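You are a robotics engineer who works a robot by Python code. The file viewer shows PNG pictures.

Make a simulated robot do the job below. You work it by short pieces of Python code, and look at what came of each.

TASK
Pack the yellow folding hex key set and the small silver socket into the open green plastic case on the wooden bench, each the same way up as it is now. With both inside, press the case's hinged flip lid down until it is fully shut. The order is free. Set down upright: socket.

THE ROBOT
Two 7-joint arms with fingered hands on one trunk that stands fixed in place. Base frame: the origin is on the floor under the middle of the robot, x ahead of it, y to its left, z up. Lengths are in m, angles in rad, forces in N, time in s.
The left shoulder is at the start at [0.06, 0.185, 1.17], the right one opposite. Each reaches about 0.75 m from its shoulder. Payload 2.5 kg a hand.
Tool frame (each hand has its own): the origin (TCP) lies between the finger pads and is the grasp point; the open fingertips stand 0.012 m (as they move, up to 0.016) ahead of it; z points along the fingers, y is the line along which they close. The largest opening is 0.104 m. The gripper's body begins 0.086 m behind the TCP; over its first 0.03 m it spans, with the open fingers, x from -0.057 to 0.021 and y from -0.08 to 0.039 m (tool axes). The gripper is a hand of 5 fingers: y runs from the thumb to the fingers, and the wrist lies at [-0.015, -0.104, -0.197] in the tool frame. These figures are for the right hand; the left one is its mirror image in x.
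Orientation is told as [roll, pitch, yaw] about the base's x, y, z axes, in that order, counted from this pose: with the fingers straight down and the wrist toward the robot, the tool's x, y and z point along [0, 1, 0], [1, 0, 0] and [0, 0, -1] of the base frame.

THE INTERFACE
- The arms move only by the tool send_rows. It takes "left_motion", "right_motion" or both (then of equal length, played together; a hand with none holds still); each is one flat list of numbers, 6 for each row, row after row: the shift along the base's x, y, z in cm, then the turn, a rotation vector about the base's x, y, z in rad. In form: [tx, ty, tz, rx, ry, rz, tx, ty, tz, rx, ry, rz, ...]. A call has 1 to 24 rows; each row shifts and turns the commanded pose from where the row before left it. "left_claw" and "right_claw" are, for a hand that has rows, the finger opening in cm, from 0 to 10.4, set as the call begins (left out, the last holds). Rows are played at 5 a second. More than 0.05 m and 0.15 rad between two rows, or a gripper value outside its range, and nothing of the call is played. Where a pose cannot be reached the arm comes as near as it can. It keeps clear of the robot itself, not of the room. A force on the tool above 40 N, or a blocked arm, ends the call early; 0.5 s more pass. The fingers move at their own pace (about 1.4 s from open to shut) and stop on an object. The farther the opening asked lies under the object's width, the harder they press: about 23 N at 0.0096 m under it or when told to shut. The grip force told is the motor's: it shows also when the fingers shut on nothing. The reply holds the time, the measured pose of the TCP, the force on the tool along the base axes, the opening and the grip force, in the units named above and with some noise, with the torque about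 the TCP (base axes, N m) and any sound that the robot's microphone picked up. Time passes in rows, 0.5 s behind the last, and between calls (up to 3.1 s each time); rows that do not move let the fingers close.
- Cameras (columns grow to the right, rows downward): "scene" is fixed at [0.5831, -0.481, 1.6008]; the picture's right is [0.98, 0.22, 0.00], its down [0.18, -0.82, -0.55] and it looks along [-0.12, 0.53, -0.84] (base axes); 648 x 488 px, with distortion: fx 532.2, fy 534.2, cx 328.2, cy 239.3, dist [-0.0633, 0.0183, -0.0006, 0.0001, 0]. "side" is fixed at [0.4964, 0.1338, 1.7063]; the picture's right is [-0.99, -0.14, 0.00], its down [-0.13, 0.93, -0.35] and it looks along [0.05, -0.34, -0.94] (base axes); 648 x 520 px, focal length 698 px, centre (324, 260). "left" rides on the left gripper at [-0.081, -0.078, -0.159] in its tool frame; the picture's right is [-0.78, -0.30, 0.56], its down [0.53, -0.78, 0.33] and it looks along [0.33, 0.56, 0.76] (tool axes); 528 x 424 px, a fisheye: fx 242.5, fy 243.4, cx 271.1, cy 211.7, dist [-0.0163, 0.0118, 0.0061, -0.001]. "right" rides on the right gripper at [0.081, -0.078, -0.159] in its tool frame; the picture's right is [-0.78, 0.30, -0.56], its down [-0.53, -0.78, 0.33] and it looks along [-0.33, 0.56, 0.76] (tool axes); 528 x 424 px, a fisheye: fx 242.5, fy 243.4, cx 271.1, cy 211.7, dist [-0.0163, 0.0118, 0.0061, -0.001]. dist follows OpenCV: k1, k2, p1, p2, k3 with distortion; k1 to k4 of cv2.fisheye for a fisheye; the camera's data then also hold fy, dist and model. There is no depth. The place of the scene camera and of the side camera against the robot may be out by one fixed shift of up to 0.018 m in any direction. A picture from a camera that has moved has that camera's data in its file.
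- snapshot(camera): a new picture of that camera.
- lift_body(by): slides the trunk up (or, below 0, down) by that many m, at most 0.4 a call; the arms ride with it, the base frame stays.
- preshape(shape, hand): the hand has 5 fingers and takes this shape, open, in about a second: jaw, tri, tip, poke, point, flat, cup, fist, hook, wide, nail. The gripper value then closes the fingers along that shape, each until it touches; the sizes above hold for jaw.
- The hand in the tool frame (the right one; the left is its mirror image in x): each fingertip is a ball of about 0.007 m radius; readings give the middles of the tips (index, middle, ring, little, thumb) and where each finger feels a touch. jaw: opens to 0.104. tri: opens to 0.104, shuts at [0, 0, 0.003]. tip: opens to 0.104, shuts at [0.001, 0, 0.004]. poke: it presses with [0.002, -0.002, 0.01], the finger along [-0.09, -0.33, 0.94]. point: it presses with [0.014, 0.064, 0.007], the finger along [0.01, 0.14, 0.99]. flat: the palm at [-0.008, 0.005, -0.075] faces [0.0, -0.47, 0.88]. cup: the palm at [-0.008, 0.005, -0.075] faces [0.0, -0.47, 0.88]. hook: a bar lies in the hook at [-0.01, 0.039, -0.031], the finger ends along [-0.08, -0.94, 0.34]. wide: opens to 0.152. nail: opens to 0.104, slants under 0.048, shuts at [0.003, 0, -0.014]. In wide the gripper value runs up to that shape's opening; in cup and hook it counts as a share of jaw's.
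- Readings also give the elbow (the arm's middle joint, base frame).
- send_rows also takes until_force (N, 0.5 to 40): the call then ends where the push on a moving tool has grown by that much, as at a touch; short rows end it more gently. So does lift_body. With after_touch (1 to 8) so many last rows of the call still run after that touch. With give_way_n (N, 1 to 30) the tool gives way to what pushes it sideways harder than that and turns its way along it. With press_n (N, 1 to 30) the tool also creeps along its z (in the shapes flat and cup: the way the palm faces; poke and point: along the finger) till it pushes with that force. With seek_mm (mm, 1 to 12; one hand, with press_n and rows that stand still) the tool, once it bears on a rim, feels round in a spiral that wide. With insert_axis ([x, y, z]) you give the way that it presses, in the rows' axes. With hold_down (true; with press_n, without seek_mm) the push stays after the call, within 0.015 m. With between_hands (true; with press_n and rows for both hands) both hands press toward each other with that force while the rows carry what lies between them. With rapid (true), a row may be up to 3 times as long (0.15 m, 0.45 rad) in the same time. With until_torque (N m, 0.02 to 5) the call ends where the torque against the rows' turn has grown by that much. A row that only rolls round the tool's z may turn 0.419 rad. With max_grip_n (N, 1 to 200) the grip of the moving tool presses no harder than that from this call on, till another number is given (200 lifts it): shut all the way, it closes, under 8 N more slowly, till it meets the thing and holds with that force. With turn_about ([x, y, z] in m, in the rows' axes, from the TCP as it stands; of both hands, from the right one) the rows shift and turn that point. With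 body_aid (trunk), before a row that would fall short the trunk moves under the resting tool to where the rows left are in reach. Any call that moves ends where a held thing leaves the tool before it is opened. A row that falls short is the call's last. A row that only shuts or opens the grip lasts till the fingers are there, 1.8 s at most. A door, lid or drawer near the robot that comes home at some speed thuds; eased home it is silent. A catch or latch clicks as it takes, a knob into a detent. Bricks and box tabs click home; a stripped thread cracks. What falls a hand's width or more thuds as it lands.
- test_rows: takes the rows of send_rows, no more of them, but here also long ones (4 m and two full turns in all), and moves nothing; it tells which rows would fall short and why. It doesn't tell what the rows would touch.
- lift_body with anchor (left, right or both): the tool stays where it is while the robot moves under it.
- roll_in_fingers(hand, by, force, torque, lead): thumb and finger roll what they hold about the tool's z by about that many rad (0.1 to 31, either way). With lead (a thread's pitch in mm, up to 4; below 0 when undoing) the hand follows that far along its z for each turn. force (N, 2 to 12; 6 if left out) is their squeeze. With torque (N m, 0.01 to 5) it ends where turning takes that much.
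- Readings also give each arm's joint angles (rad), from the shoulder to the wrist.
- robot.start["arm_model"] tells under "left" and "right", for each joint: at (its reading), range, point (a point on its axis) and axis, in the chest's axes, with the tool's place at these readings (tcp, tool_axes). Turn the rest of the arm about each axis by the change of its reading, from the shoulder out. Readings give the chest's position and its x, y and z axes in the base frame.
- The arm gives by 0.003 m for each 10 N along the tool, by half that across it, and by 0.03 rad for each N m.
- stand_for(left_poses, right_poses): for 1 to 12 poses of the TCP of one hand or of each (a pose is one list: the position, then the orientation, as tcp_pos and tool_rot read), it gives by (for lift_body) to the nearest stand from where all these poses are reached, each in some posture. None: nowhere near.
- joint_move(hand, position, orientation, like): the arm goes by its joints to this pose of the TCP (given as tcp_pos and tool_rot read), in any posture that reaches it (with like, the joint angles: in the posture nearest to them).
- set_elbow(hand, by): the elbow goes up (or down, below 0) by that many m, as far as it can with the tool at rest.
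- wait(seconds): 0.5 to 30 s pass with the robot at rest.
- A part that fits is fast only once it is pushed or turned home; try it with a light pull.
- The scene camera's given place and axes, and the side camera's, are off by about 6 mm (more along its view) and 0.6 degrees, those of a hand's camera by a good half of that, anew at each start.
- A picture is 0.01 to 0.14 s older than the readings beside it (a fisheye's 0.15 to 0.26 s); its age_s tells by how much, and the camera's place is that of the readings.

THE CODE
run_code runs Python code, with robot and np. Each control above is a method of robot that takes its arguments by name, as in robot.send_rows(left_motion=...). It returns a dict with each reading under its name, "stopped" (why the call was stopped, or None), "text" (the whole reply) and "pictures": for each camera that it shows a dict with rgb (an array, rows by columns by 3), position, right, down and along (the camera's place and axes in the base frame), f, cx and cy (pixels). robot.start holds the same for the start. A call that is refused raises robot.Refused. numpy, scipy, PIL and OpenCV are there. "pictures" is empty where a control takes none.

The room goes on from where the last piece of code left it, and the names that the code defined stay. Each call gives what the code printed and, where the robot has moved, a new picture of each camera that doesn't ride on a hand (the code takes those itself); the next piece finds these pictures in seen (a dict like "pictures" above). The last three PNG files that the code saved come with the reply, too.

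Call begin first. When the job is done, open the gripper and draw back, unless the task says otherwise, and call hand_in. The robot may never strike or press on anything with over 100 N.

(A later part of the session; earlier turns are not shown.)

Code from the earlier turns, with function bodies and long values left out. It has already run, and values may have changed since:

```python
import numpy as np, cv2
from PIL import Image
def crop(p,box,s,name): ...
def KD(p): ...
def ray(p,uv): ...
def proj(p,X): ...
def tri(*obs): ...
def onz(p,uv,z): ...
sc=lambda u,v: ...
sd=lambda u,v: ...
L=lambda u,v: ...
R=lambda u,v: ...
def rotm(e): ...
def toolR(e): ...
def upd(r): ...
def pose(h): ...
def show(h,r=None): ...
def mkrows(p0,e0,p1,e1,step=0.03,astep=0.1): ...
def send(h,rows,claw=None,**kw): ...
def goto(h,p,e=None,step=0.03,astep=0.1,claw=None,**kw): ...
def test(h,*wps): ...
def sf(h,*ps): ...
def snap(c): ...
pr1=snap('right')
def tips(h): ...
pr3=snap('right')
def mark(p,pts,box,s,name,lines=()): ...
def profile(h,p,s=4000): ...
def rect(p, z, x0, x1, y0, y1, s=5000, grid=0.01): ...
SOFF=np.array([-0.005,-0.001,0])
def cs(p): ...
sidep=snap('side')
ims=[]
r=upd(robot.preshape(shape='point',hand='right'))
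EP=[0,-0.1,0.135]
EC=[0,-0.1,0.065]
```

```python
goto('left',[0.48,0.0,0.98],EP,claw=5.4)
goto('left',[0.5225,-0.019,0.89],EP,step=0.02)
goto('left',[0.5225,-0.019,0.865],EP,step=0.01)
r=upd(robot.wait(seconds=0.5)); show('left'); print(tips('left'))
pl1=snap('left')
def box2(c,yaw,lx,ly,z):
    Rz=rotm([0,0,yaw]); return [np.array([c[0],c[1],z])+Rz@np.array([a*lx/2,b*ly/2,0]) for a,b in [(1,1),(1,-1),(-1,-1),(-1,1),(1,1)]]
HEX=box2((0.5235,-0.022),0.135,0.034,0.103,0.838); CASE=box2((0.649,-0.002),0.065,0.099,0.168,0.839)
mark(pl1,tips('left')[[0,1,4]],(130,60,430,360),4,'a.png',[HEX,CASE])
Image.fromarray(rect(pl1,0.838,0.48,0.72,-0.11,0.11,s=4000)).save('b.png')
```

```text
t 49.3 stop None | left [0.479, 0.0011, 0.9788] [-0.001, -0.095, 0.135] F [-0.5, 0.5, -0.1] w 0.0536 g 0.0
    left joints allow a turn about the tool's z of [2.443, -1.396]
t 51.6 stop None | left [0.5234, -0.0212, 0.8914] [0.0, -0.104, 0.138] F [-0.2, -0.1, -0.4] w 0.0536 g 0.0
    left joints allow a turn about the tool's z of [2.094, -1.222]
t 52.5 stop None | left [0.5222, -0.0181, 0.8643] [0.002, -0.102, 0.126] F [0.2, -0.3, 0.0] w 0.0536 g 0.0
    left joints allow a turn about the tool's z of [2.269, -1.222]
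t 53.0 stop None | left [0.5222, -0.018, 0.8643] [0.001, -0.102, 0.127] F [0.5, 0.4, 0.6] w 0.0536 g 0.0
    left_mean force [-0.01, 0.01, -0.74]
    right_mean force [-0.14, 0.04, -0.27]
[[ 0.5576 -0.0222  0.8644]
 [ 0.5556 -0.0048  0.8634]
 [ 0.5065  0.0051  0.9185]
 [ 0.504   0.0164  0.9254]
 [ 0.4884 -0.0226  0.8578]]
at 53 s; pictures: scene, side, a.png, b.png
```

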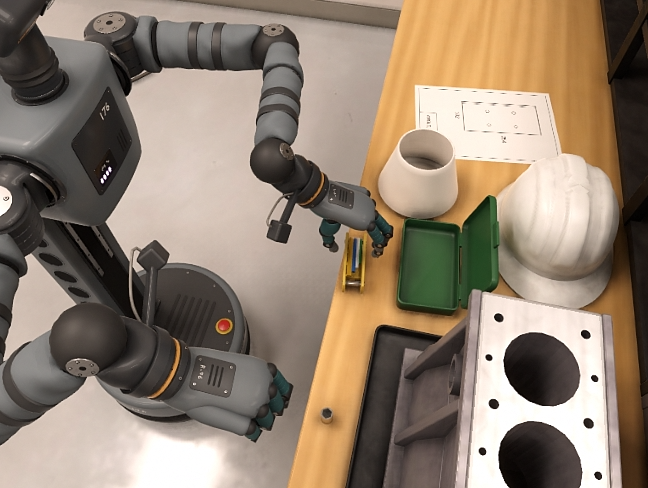

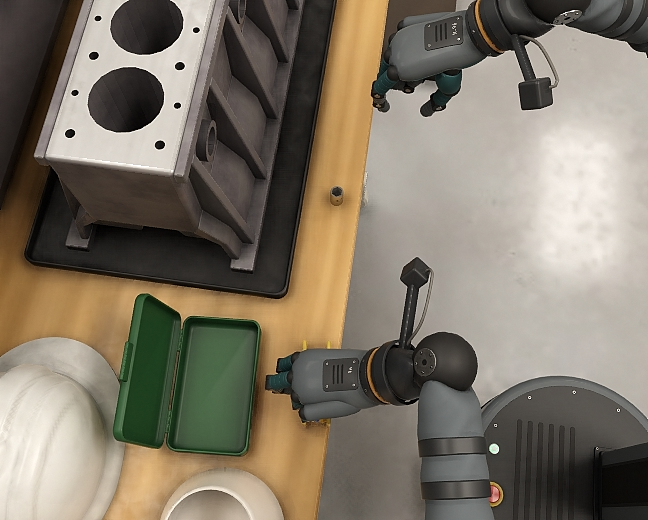

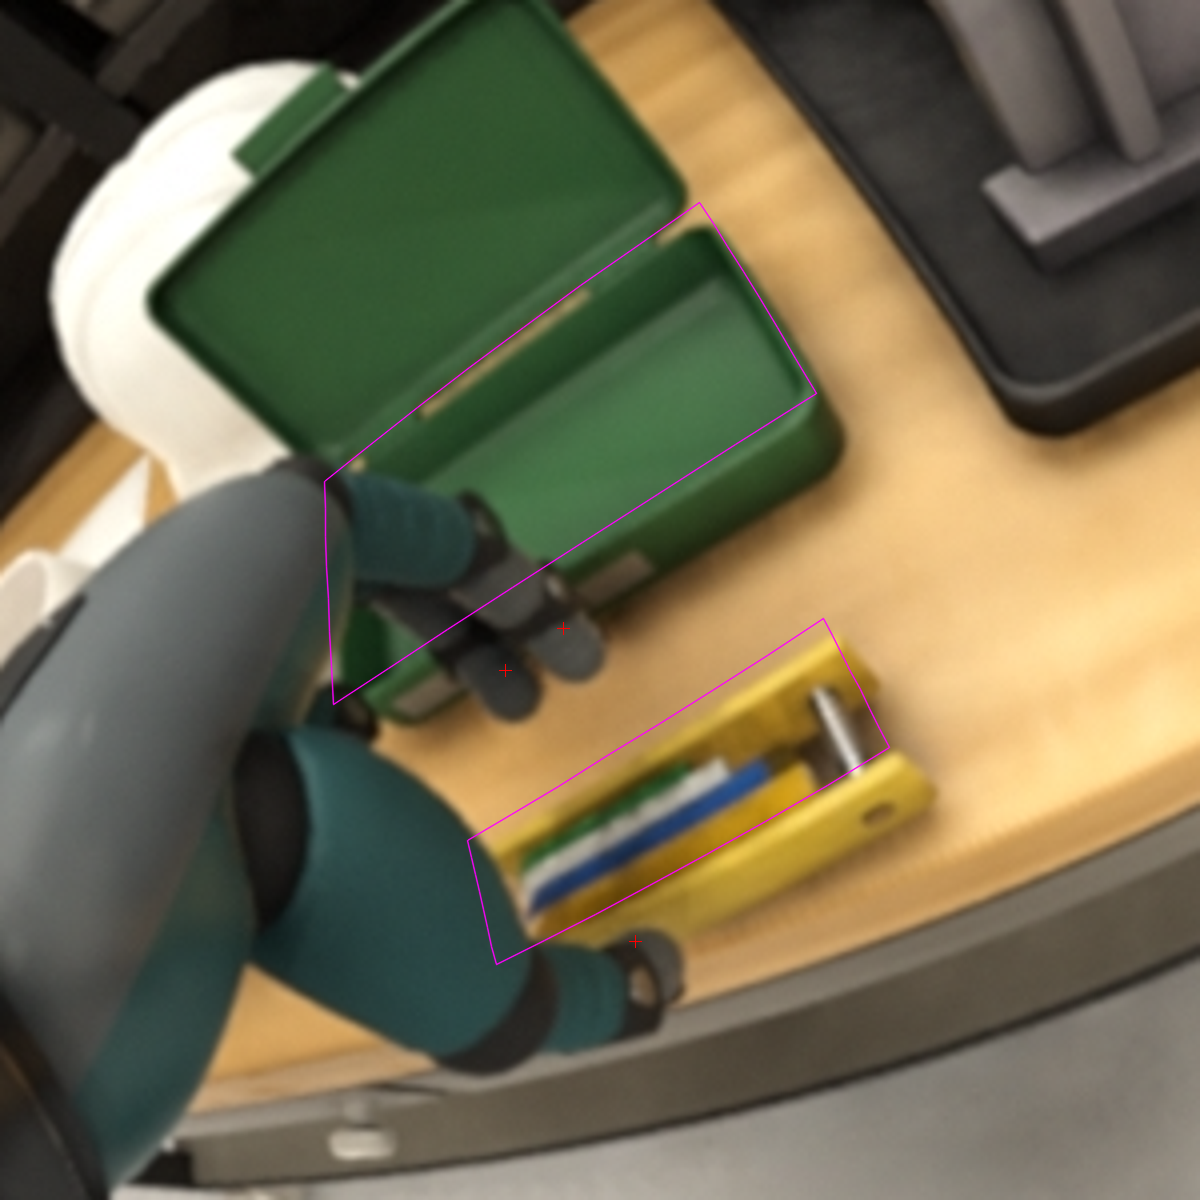

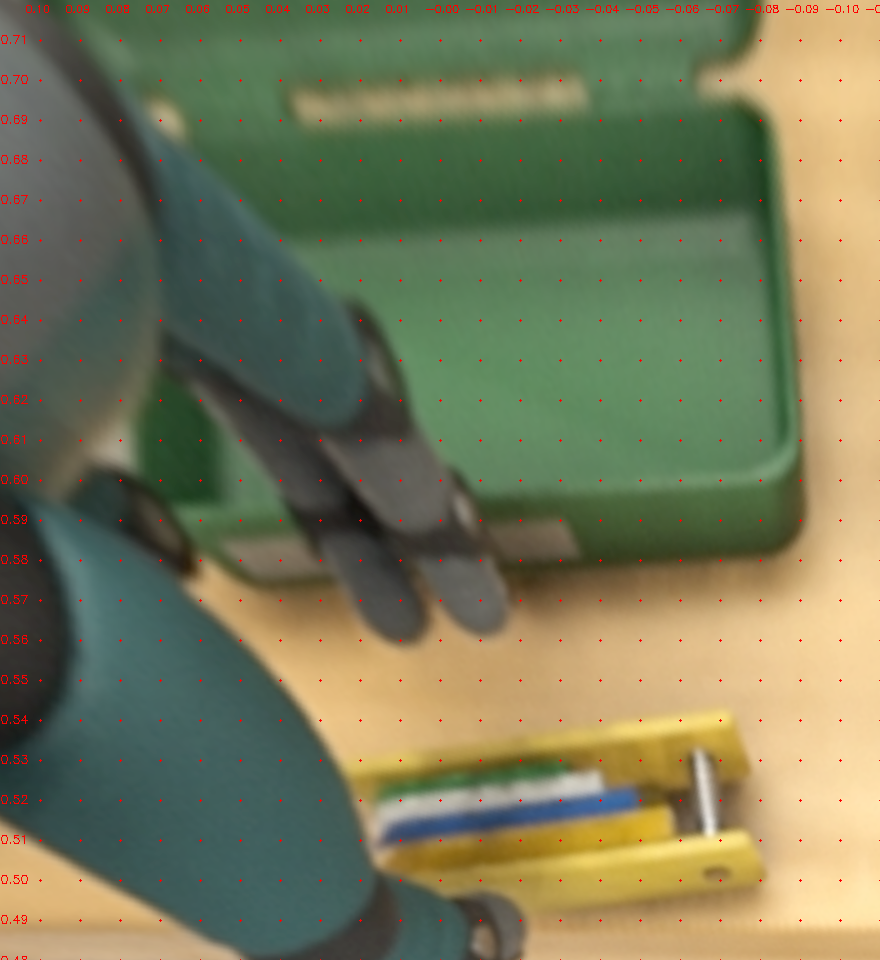

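```python
goto('left',[0.5225,-0.019,0.8325],EP,step=0.006,until_force=3)
r=upd(robot.wait(seconds=0.5)); show('left'); print(tips('left'))
pl2=snap('left')
mark(pl2,tips('left')[[0,1,4]],(200,160,400,360),5,'a.png',[HEX,CASE])
crop(snap('scene'),(300,190,430,320),7,'b.png')
```

```text
t 54.6 stop None | left [0.5232, -0.0196, 0.8331] [0.002, -0.1, 0.139] F [0.1, -0.5, -0.1] w 0.0536 g 0.1
    left joints allow a turn about the tool's z of [2.269, -1.222]
t 55.1 stop None | left [0.523, -0.0197, 0.833] [0.002, -0.101, 0.135] F [-0.4, 0.1, -0.3] w 0.0536 g 0.0
    left_mean force [-0.11, -0.06, -0.05]
    right_mean force [0.41, 0.05, 0.17]
[[ 0.5584 -0.0237  0.8331]
 [ 0.5563 -0.0062  0.8321]
 [ 0.5071  0.0033  0.8873]
 [ 0.5046  0.0145  0.8941]
 [ 0.4892 -0.0246  0.8265]]
at 55 s; pictures: scene, side, a.png, b.png
```

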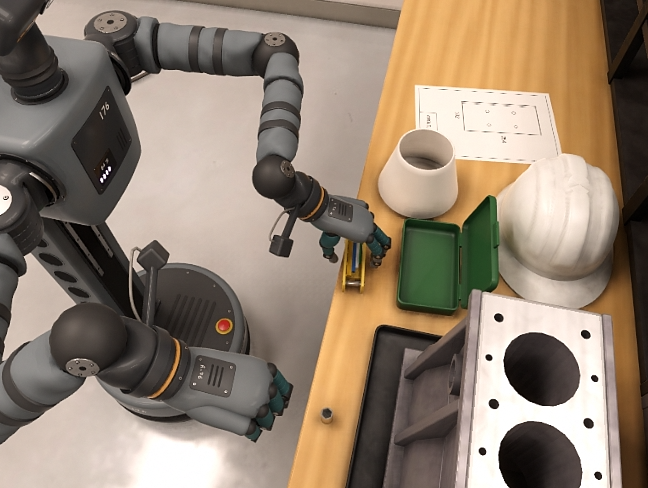

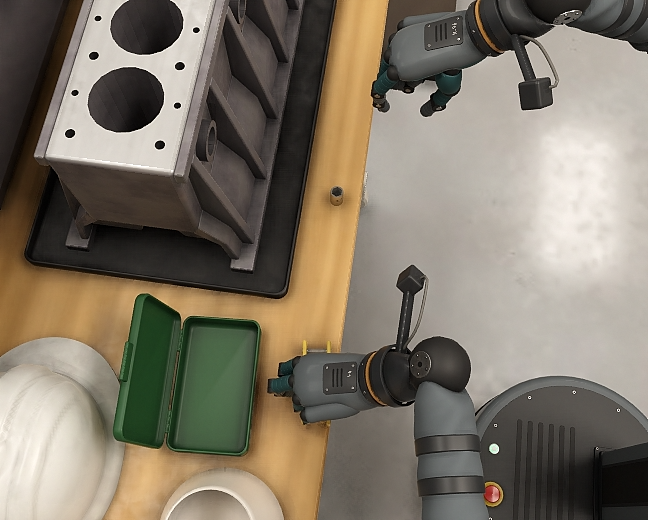

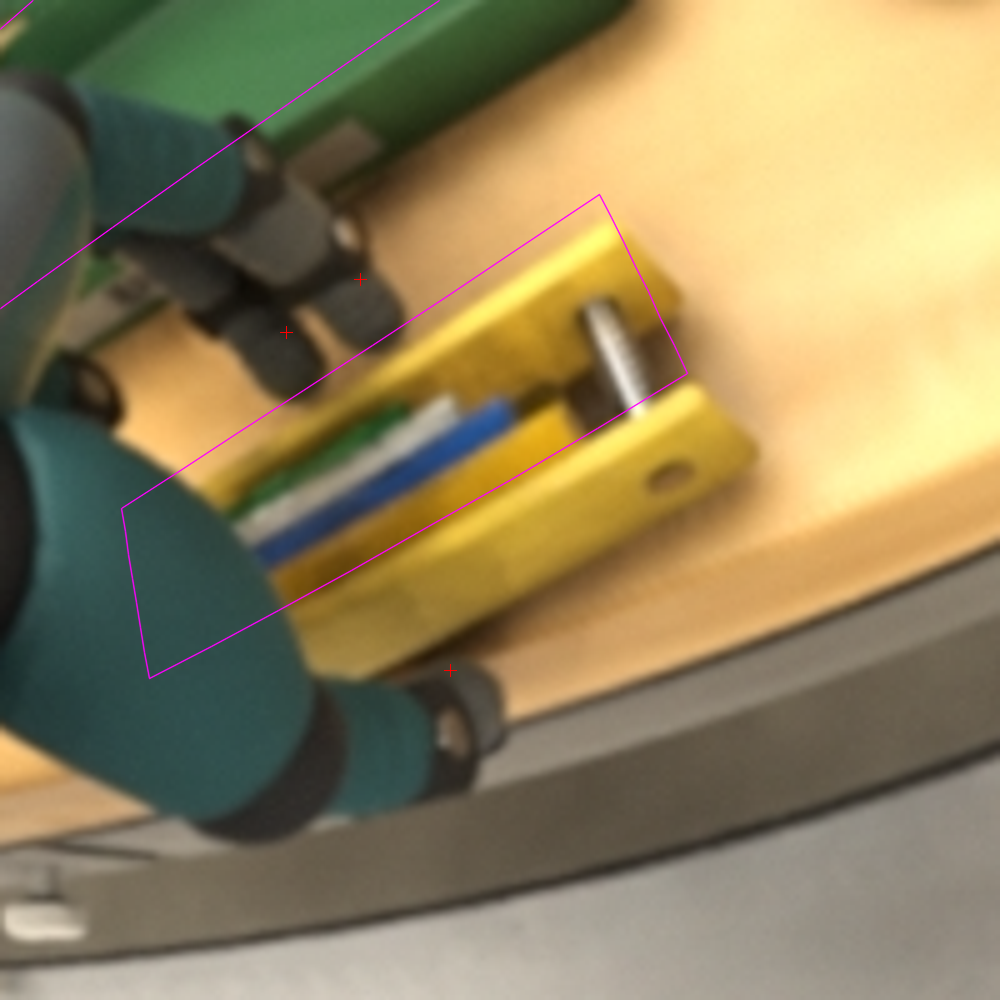

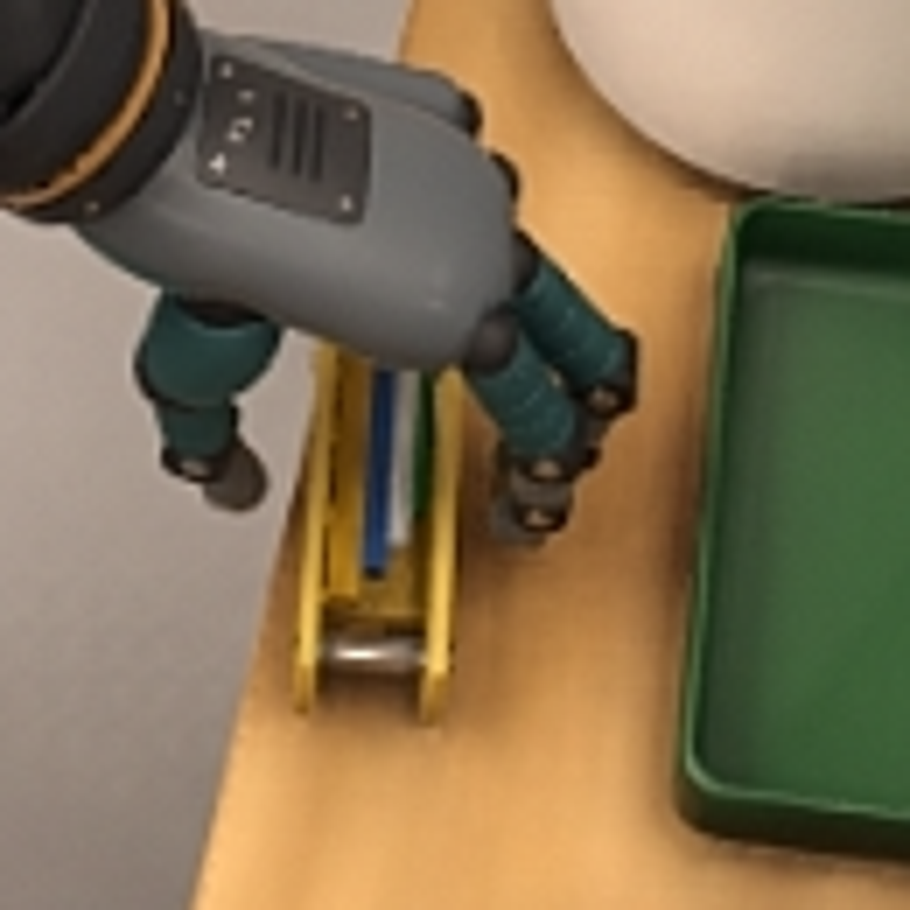

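```python
r=send('left',[[0]*6]*5,claw=4.0,max_grip_n=12); show('left')
r=send('left',[[0]*6]*8,claw=0,max_grip_n=12); show('left'); print(r['left_fingertips'])
pl3=snap('left'); grip_pose=pose('left')
mark(pl3,tips('left')[[0,1,4]],(200,160,400,360),5,'a.png',[HEX,CASE])
crop(snap('scene'),(300,190,430,320),7,'b.png')
```

```text
t 56.9 stop None | left [0.523, -0.0197, 0.8331] [0.002, -0.101, 0.135] F [0.0, 0.3, 0.5] w 0.0406 g 0.0
    left_mean force [-0.12, -0.35, -0.17]
    right_mean force [-0.02, 0.06, -0.32]
    left joints allow a turn about the tool's z of [2.269, -1.222]
t 59.3 stop None | left [0.523, -0.0196, 0.8328] [0.001, -0.102, 0.139] F [0.3, 0.2, 0.1] w 0.0327 g 12.5
    left_mean force [0.27, 0.07, -0.03]
    left_touch [[-0.0095, 0.0194, 0.0027], [0.0076, 0.0188, 0.0032], None, None, [0.0001, -0.0172, 0.0031]]
    right_mean force [0.08, 0.14, 0.11]
    left joints allow a turn about the tool's z of [2.269, -1.222]
[[-0.0089, 0.024, 0.0047], [0.0088, 0.0238, 0.003], [0.0248, -0.0043, -0.0645], [0.037, -0.005, -0.0705], [0.0003, -0.0232, 0.0026]]
at 59 s; pictures: scene, side, a.png, b.png
```

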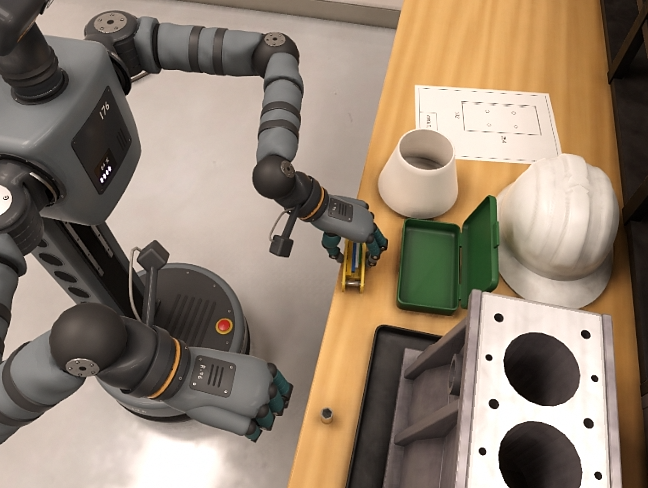

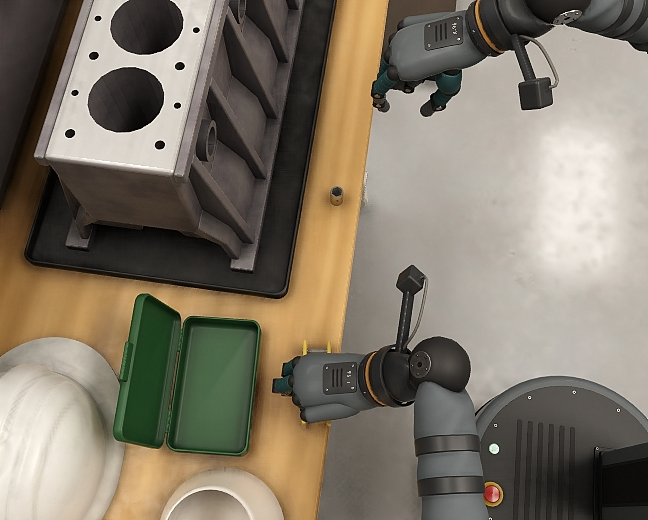

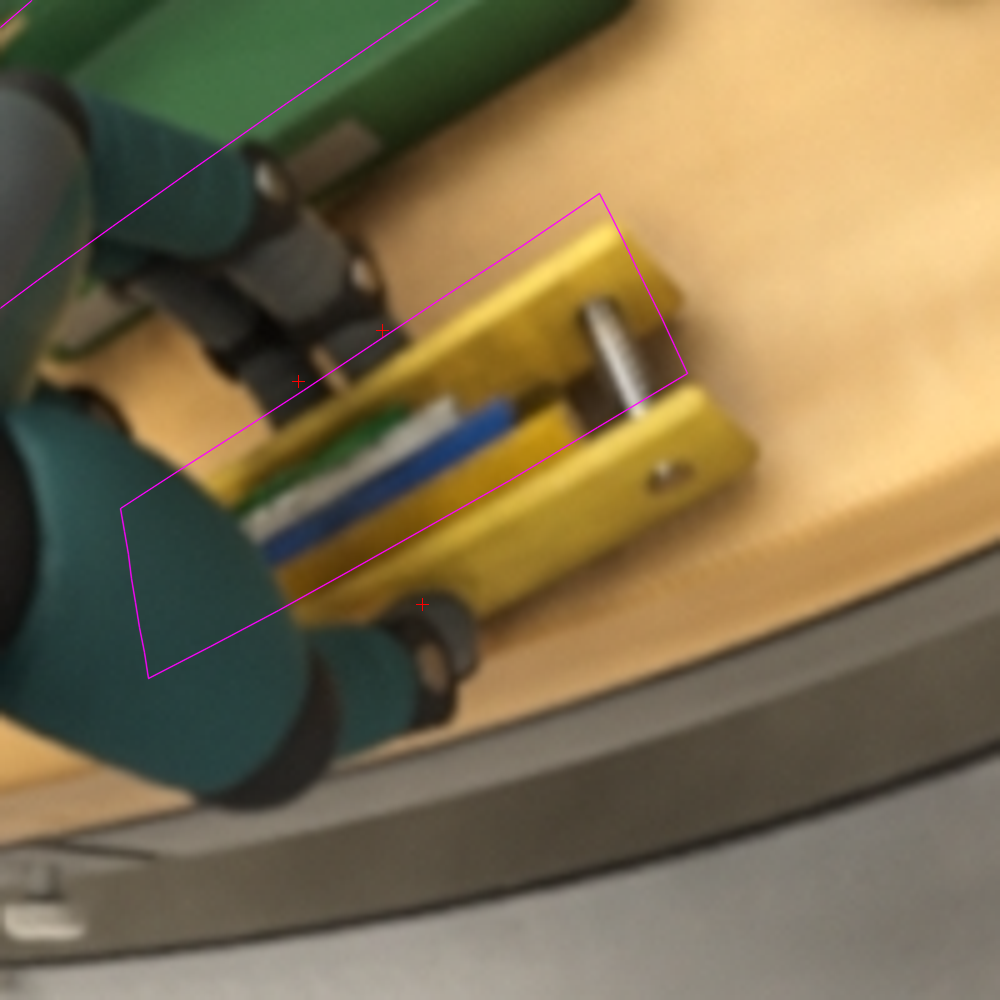

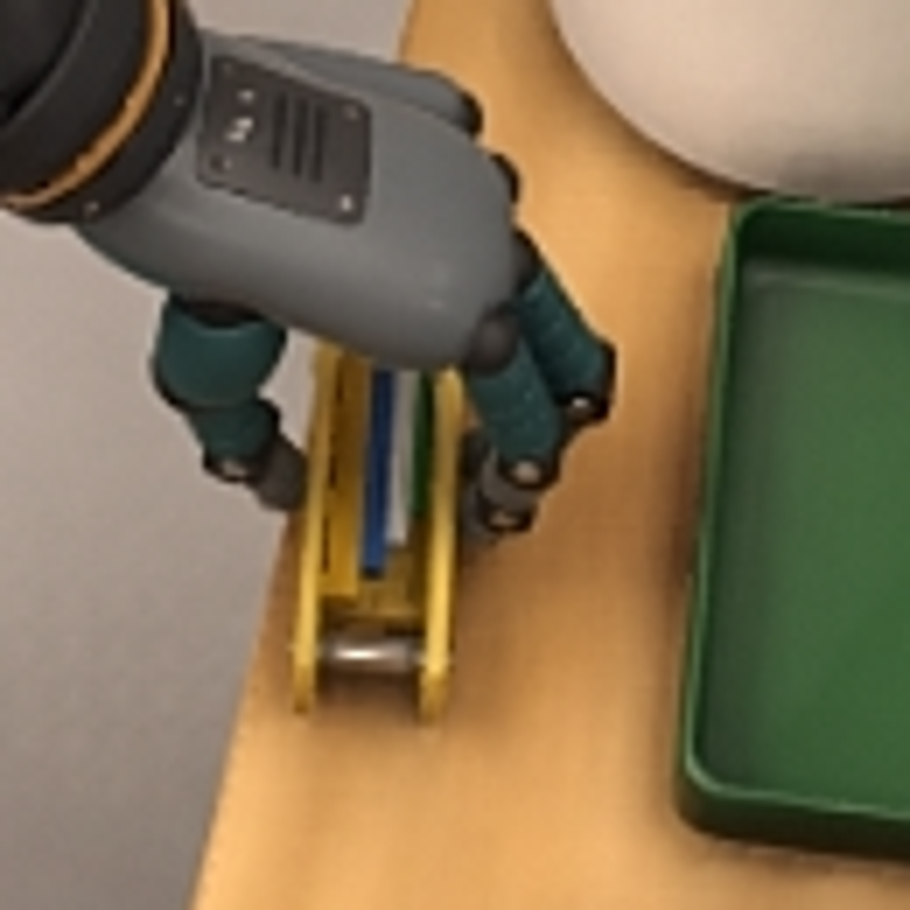

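```python
r=send('left',[[0.05,0,0.3,0,0,0]]*4+[[0]*6]*4); show('left')
pl4=snap('left')
crop(pl4,(200,160,400,360),5,'a.png')
crop(snap('scene'),(300,190,430,320),7,'b.png')
```

```text
t 61.0 stop None | left [0.5243, -0.0198, 0.8438] [0.003, -0.101, 0.135] F [0.5, 0.3, -2.5] w 0.033 g 11.8
    left_mean force [-0.24, -0.19, -1.79]
    left_touch [[-0.0091, 0.019, 0.0029], [0.0074, 0.0186, 0.0026], None, None, [0.0002, -0.0171, 0.0031]]
    right_mean force [0.06, -0.32, -0.43]
    left joints allow a turn about the tool's z of [2.094, -1.222]
at 61 s; pictures: scene, side, a.png, b.png
```

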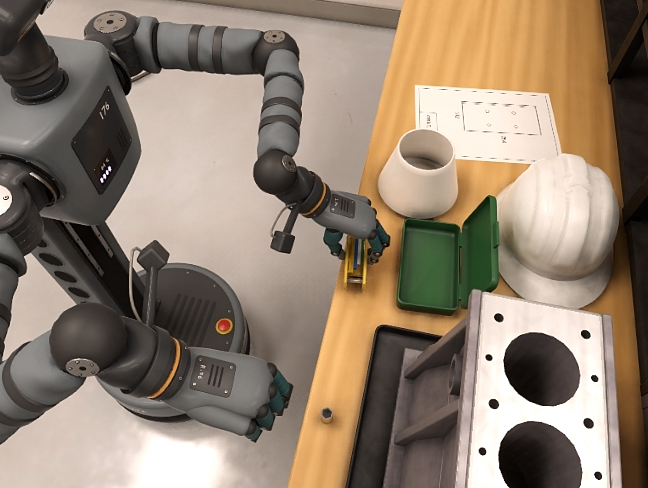

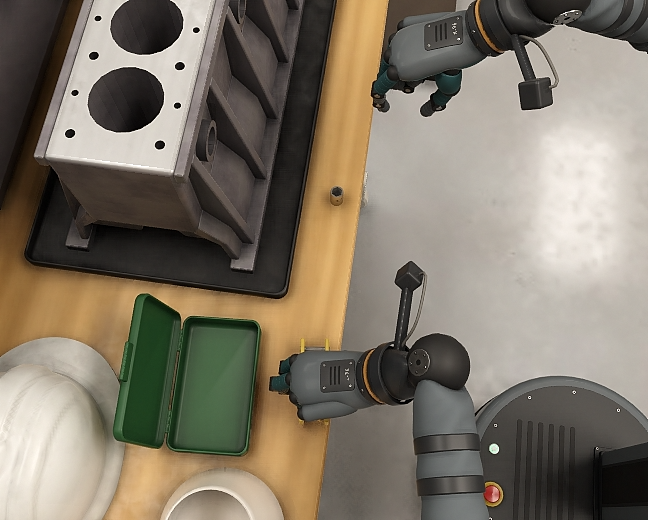

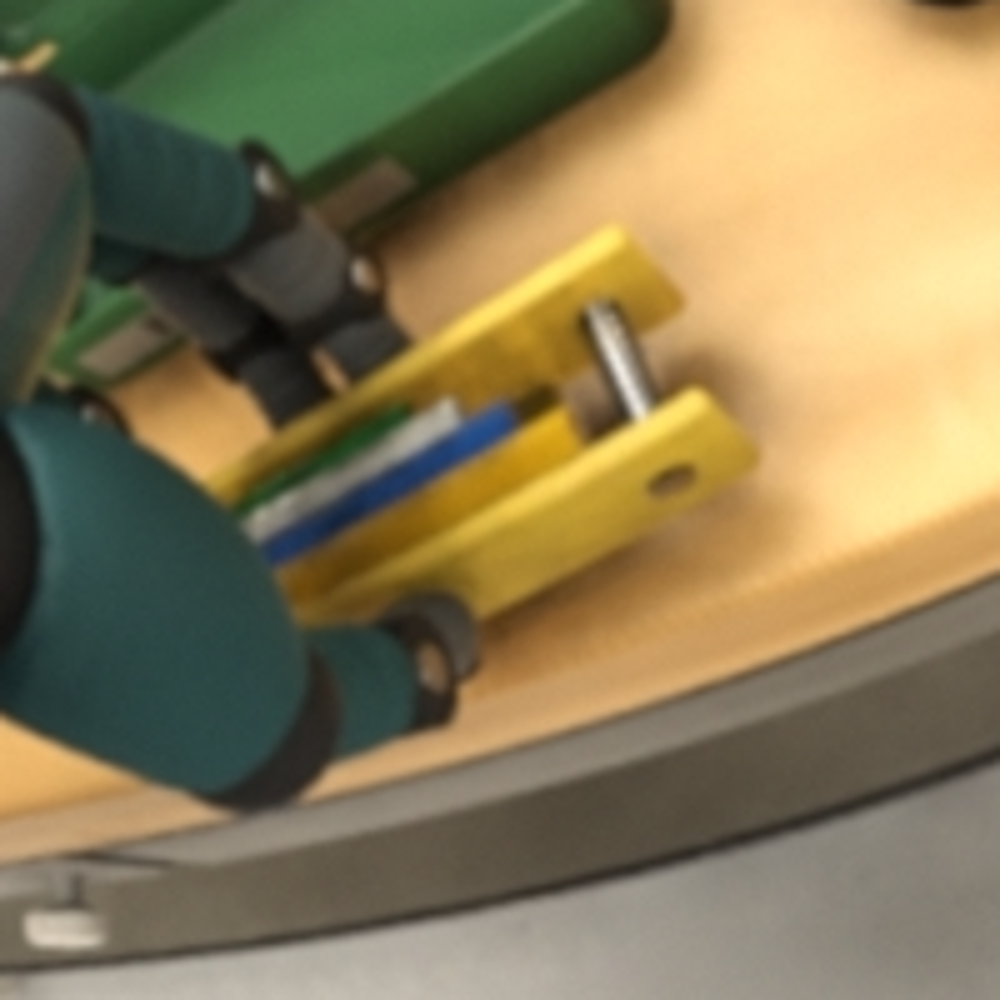

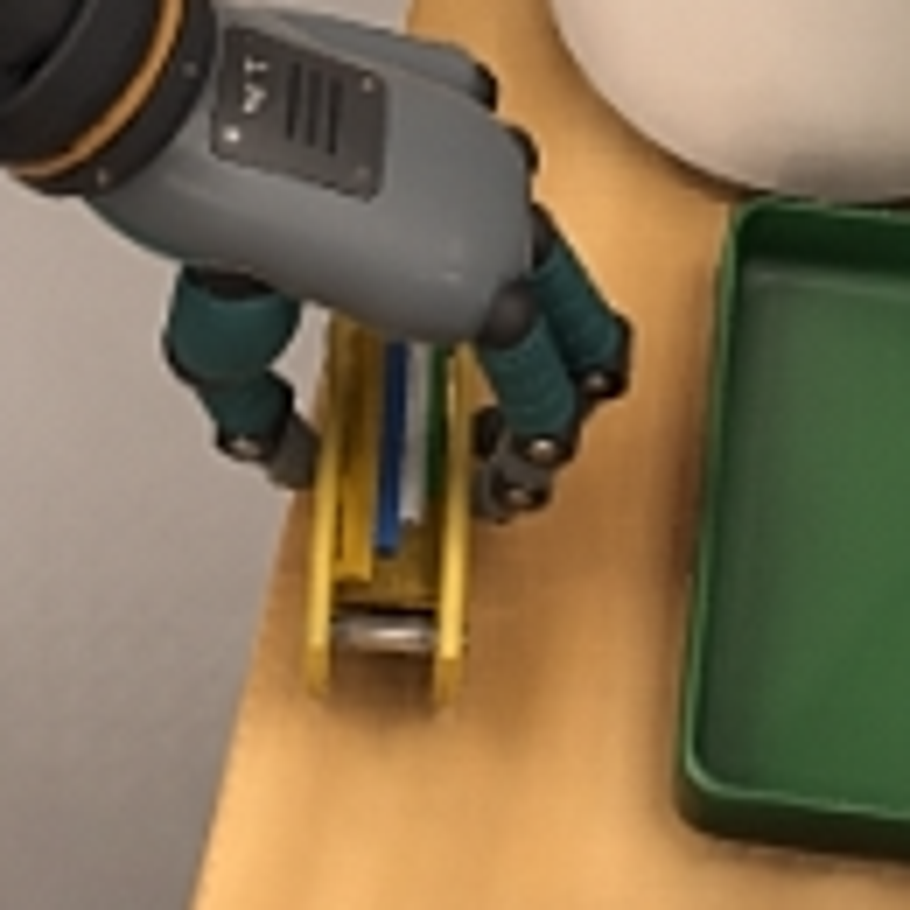

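```python
goto('left',[0.53,-0.018,0.89],EP,step=0.012)
goto('left',[0.62,0.012,0.89],EC,step=0.015)
goto('left',[0.6455,0.0203,0.872],EC,step=0.008,until_force=3)
r=upd(robot.wait(seconds=0.5)); show('left'); print(r['left_joint angles'])
pl5=snap('left')
crop(pl5,(170,130,420,380),4,'a.png')
crop(snap('scene'),(380,180,510,320),7,'b.png')
Image.fromarray(rect(cs(snap('side')),0.85,0.56,0.76,-0.11,0.11,s=4000)).save('c.png')
```

```text
t 62.3 stop None | left [0.5299, -0.0186, 0.8923] [-0.006, -0.1, 0.138] F [0.2, -0.1, -2.1] w 0.0328 g 11.8
    left_touch [[-0.0079, 0.0188, 0.0029], [0.0084, 0.0195, 0.0024], None, None, [0.0001, -0.0179, 0.0031]]
    left joints allow a turn about the tool's z of [2.094, -1.222]
t 64.1 stop None | left [0.6208, 0.0143, 0.8897] [0.003, -0.095, 0.066] F [-0.1, -0.3, -0.9] w 0.0328 g 12.2
    left_touch [[-0.0075, 0.0191, 0.0028], [0.0089, 0.0188, 0.0035], None, None, [0.0008, -0.0181, 0.0029]]
    left joints allow a turn about the tool's z of [1.222, -0.698]
t 66.0 stop None | left [0.6459, 0.0202, 0.8707] [-0.001, -0.106, 0.067] F [-0.4, 1.0, -2.3] w 0.0306 g 12.0
    left_touch [[-0.009, 0.0183, 0.0042], [0.0091, 0.0178, 0.0025], None, None, [-0.0011, -0.0182, 0.0028]]
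    left joints allow a turn about the tool's z of [1.047, -0.524]
t 66.5 stop None | left [0.6459, 0.0203, 0.8707] [-0.001, -0.106, 0.067] F [0.1, 0.5, -2.1] w 0.0306 g 11.8
    left_mean force [0.08, -0.32, -1.95]
    left_touch [[-0.0086, 0.0176, 0.0038], [0.0086, 0.0184, 0.0028], None, None, [-0.0005, -0.0182, 0.003]]
    right_mean force [0.08, 0.14, -0.08]
[1.574, 0.141, -1.489, 0.976, 0.911, -1.187, 1.005]
at 66 s; pictures: scene, side, a.png, b.png, c.png
```

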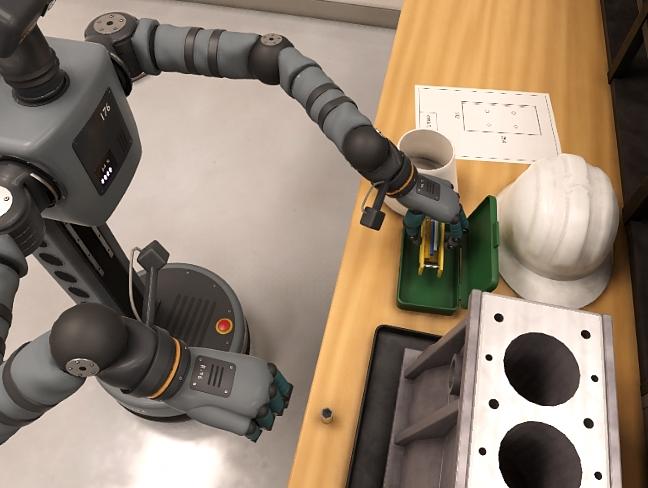

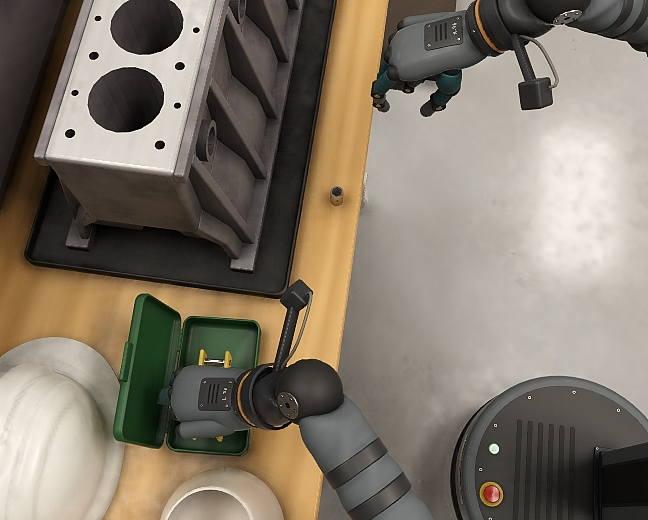

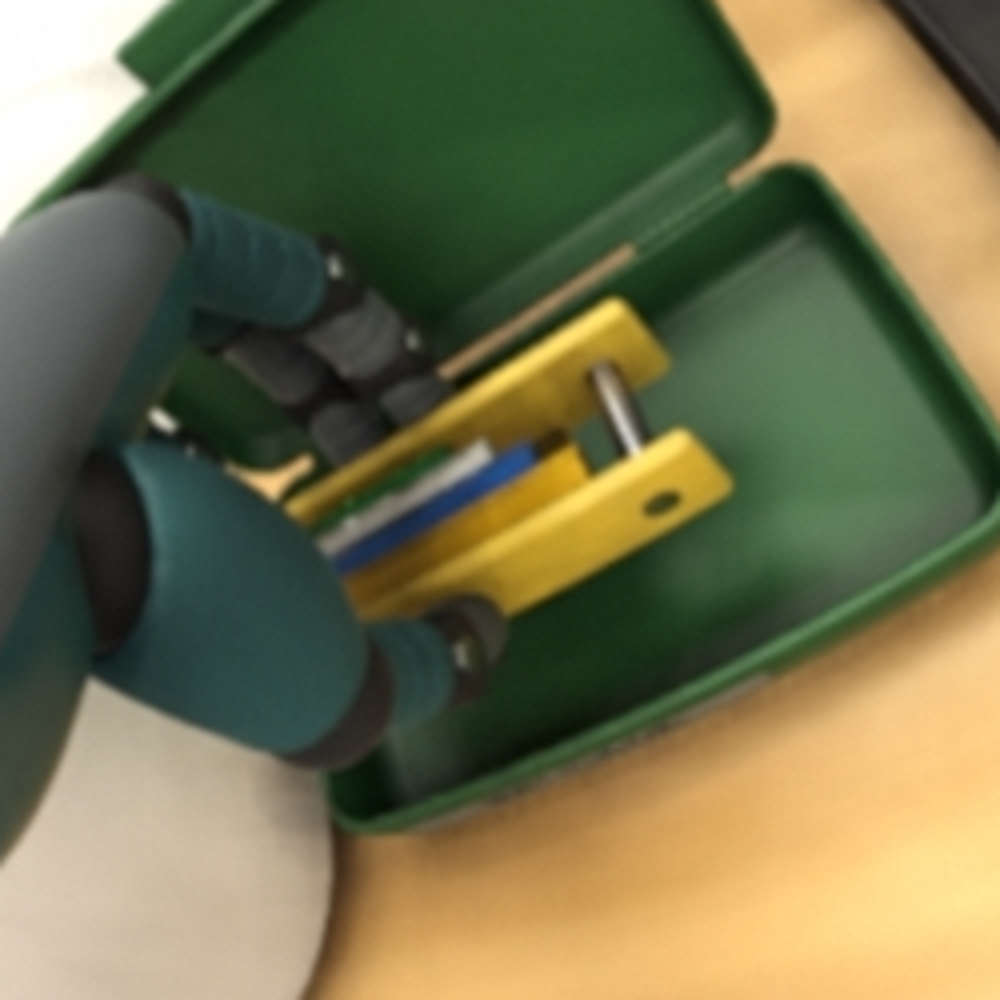

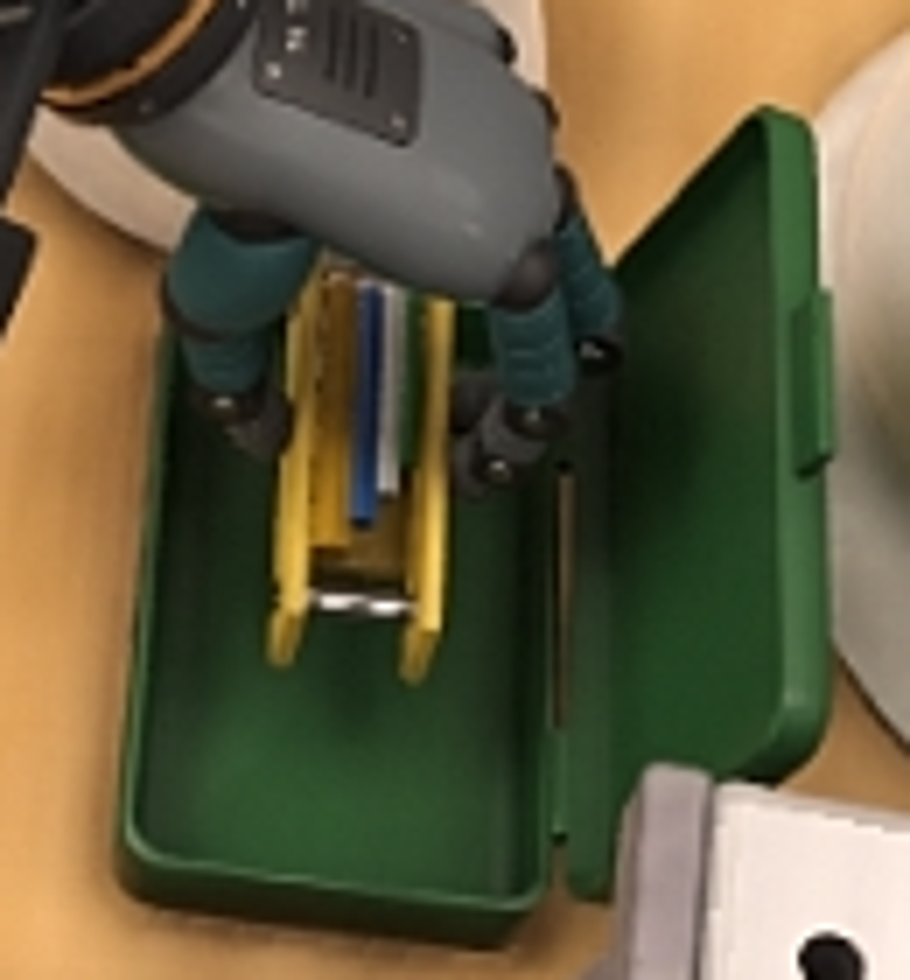

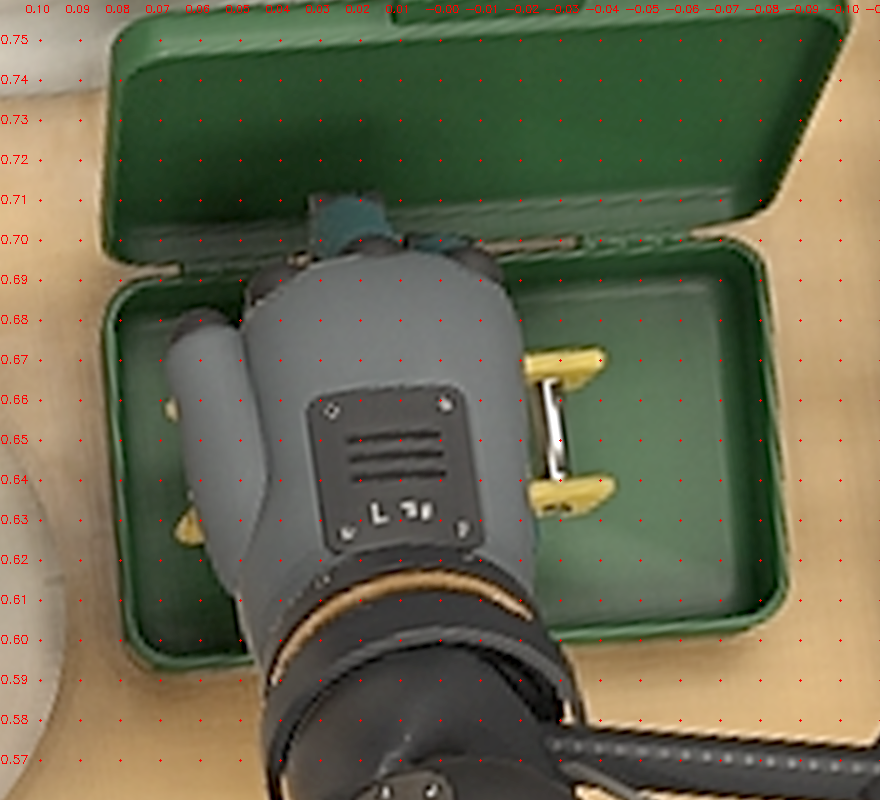

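```python
r=send('left',[[0,0.01,-0.4,0,0,0]]*6+[[0,0,-0.15,0,0,0]]*12,until_force=2.5); show('left')
r=upd(robot.wait(seconds=0.6)); show('left')
pl6=snap('left')
crop(pl6,(170,130,420,380),4,'a.png')
crop(snap('scene'),(380,190,510,330),7,'b.png')
```

```text
t 70.1 stop stopped in row 15 (left hand): the force on the tool changed by as much as was asked; the commanded pose now lies on the row's line, as far along as the tool got | left [0.646, 0.021, 0.8385] [-0.001, -0.104, 0.067] F [-0.5, 0.6, -0.4] w 0.0307 g 12.6
    left_touch [[-0.009, 0.0184, 0.0037], [0.0094, 0.0186, 0.0031], None, None, [-0.0008, -0.0181, 0.0033]]
    left joints allow a turn about the tool's z of [0.873, -0.524]
    stopped in row 15 (left hand) the force on the tool changed by as much as was asked; the commanded pose now lies on the row's line, as far along as the tool got
t 70.7 stop None | left [0.6461, 0.021, 0.8385] [-0.001, -0.106, 0.067] F [-0.8, 0.2, -0.2] w 0.0307 g 12.2
    left_mean force [-0.33, 0.41, -0.03]
    left_touch [[-0.0094, 0.0174, 0.0038], [0.0089, 0.0178, 0.003], None, None, [-0.0008, -0.0179, 0.0034]]
    right_mean force [-0.05, -0.07, -0.44]
at 71 s; pictures: scene, side, a.png, b.png
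```

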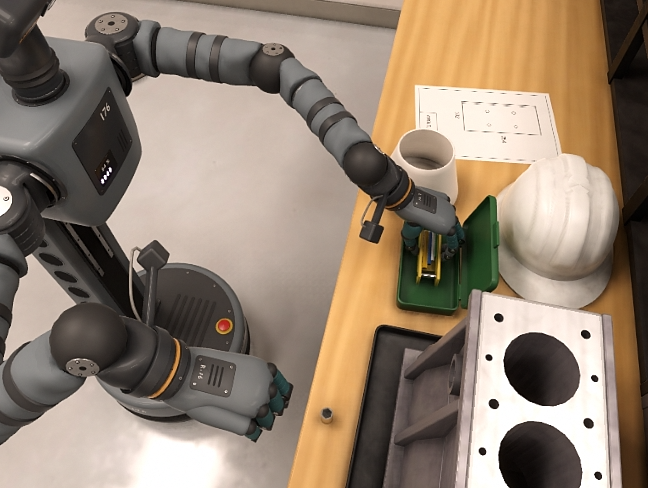

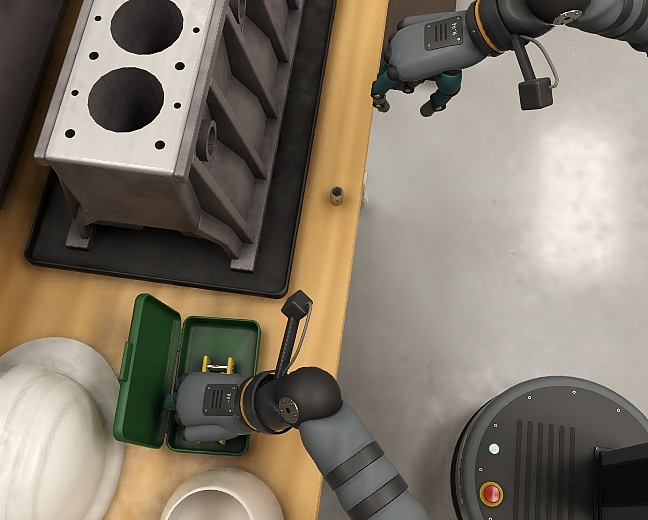

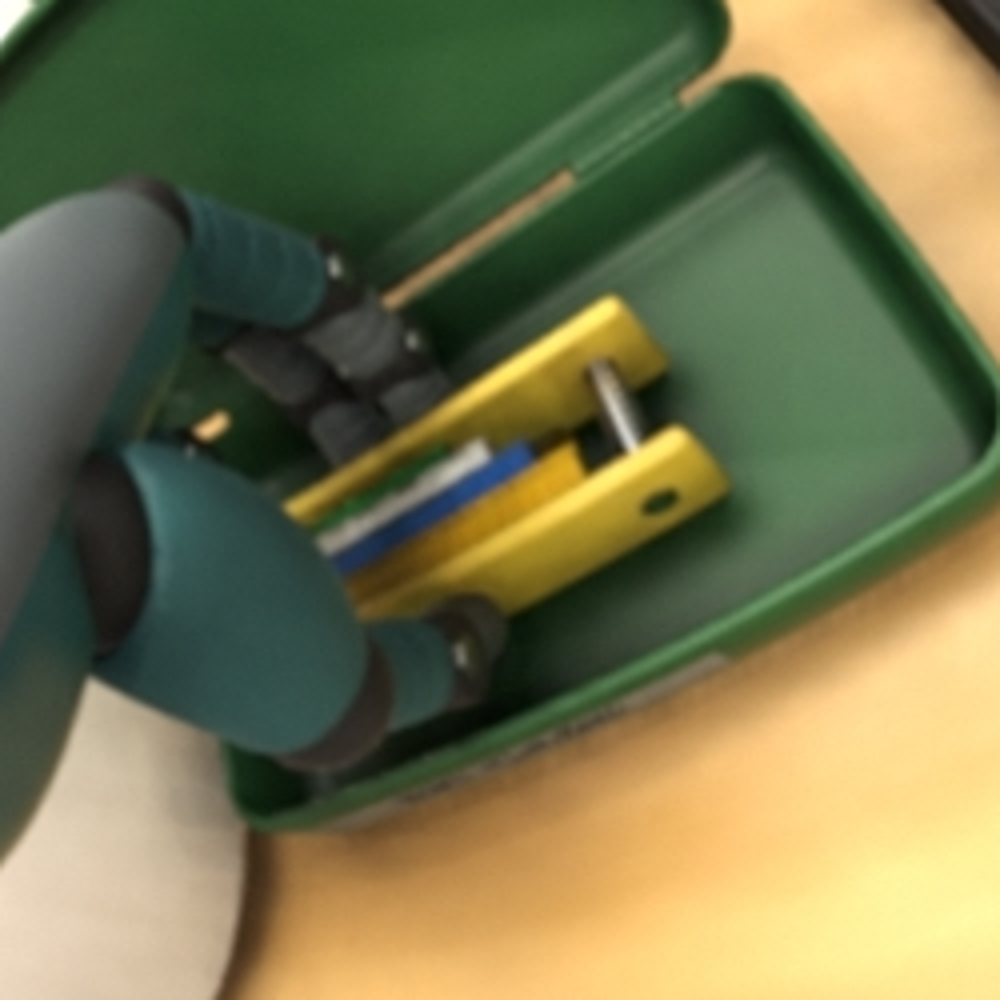

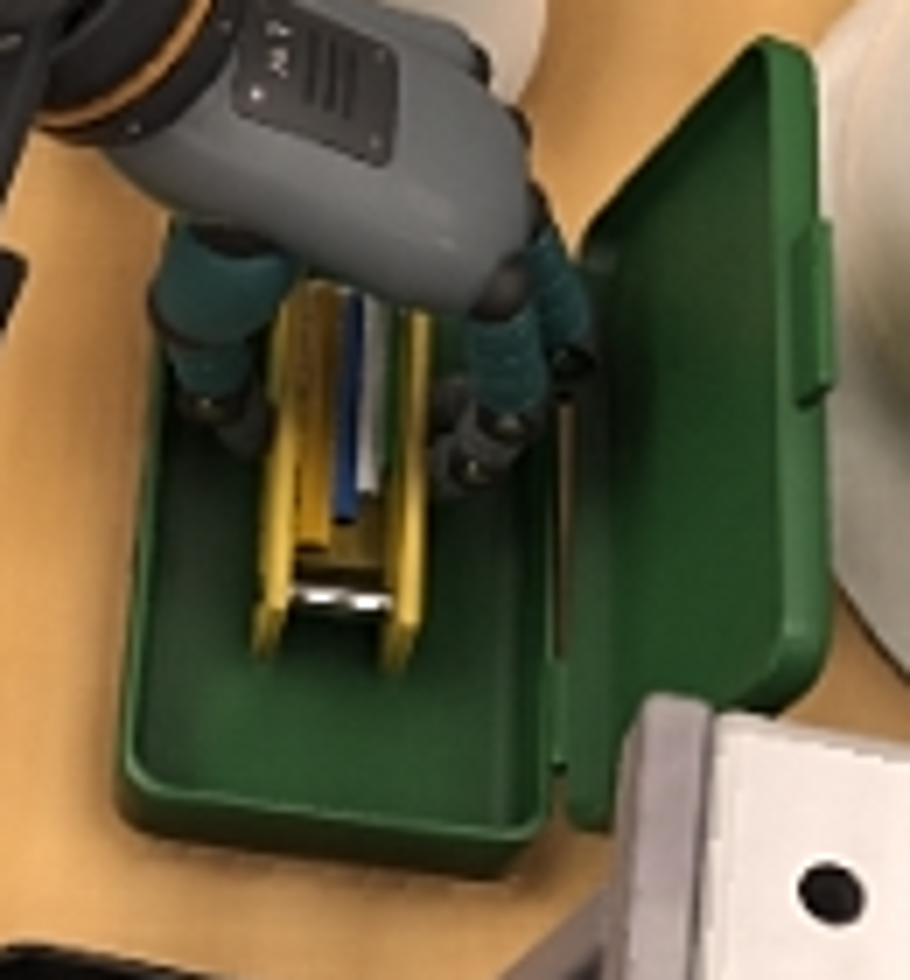

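```python
r=send('left',[[0,0,-0.05,0,0,0]]*2+[[0]*6]*3); show('left')
r=send('left',[[0]*6]*6,claw=4.2); show('left')
crop(snap('left'),(170,130,420,380),4,'a.png')
```

```text
t 71.7 stop None | left [0.6457, 0.0205, 0.8383] [-0.002, -0.105, 0.07] F [1.0, 0.4, 1.1] w 0.0309 g 11.7
    left_mean force [0.61, 0.38, 1.13]
    left_touch [[-0.0098, 0.0194, 0.0038], [0.0091, 0.0185, 0.0029], None, None, [-0.0002, -0.0177, 0.003]]
    right_mean force [-0.3, 0.04, -0.21]
    left joints allow a turn about the tool's z of [0.873, -0.524]
t 74.5 stop None | left [0.6448, 0.0188, 0.8351] [-0.001, -0.103, 0.067] F [-1.0, 0.1, 0.7] w 0.0416 g 0.1
    left_mean force [0.22, 0.03, 0.19]
    right_mean force [0.04, -0.05, -0.05]
    left joints allow a turn about the tool's z of [1.047, -0.524]
at 75 s; pictures: scene, side, a.png
```

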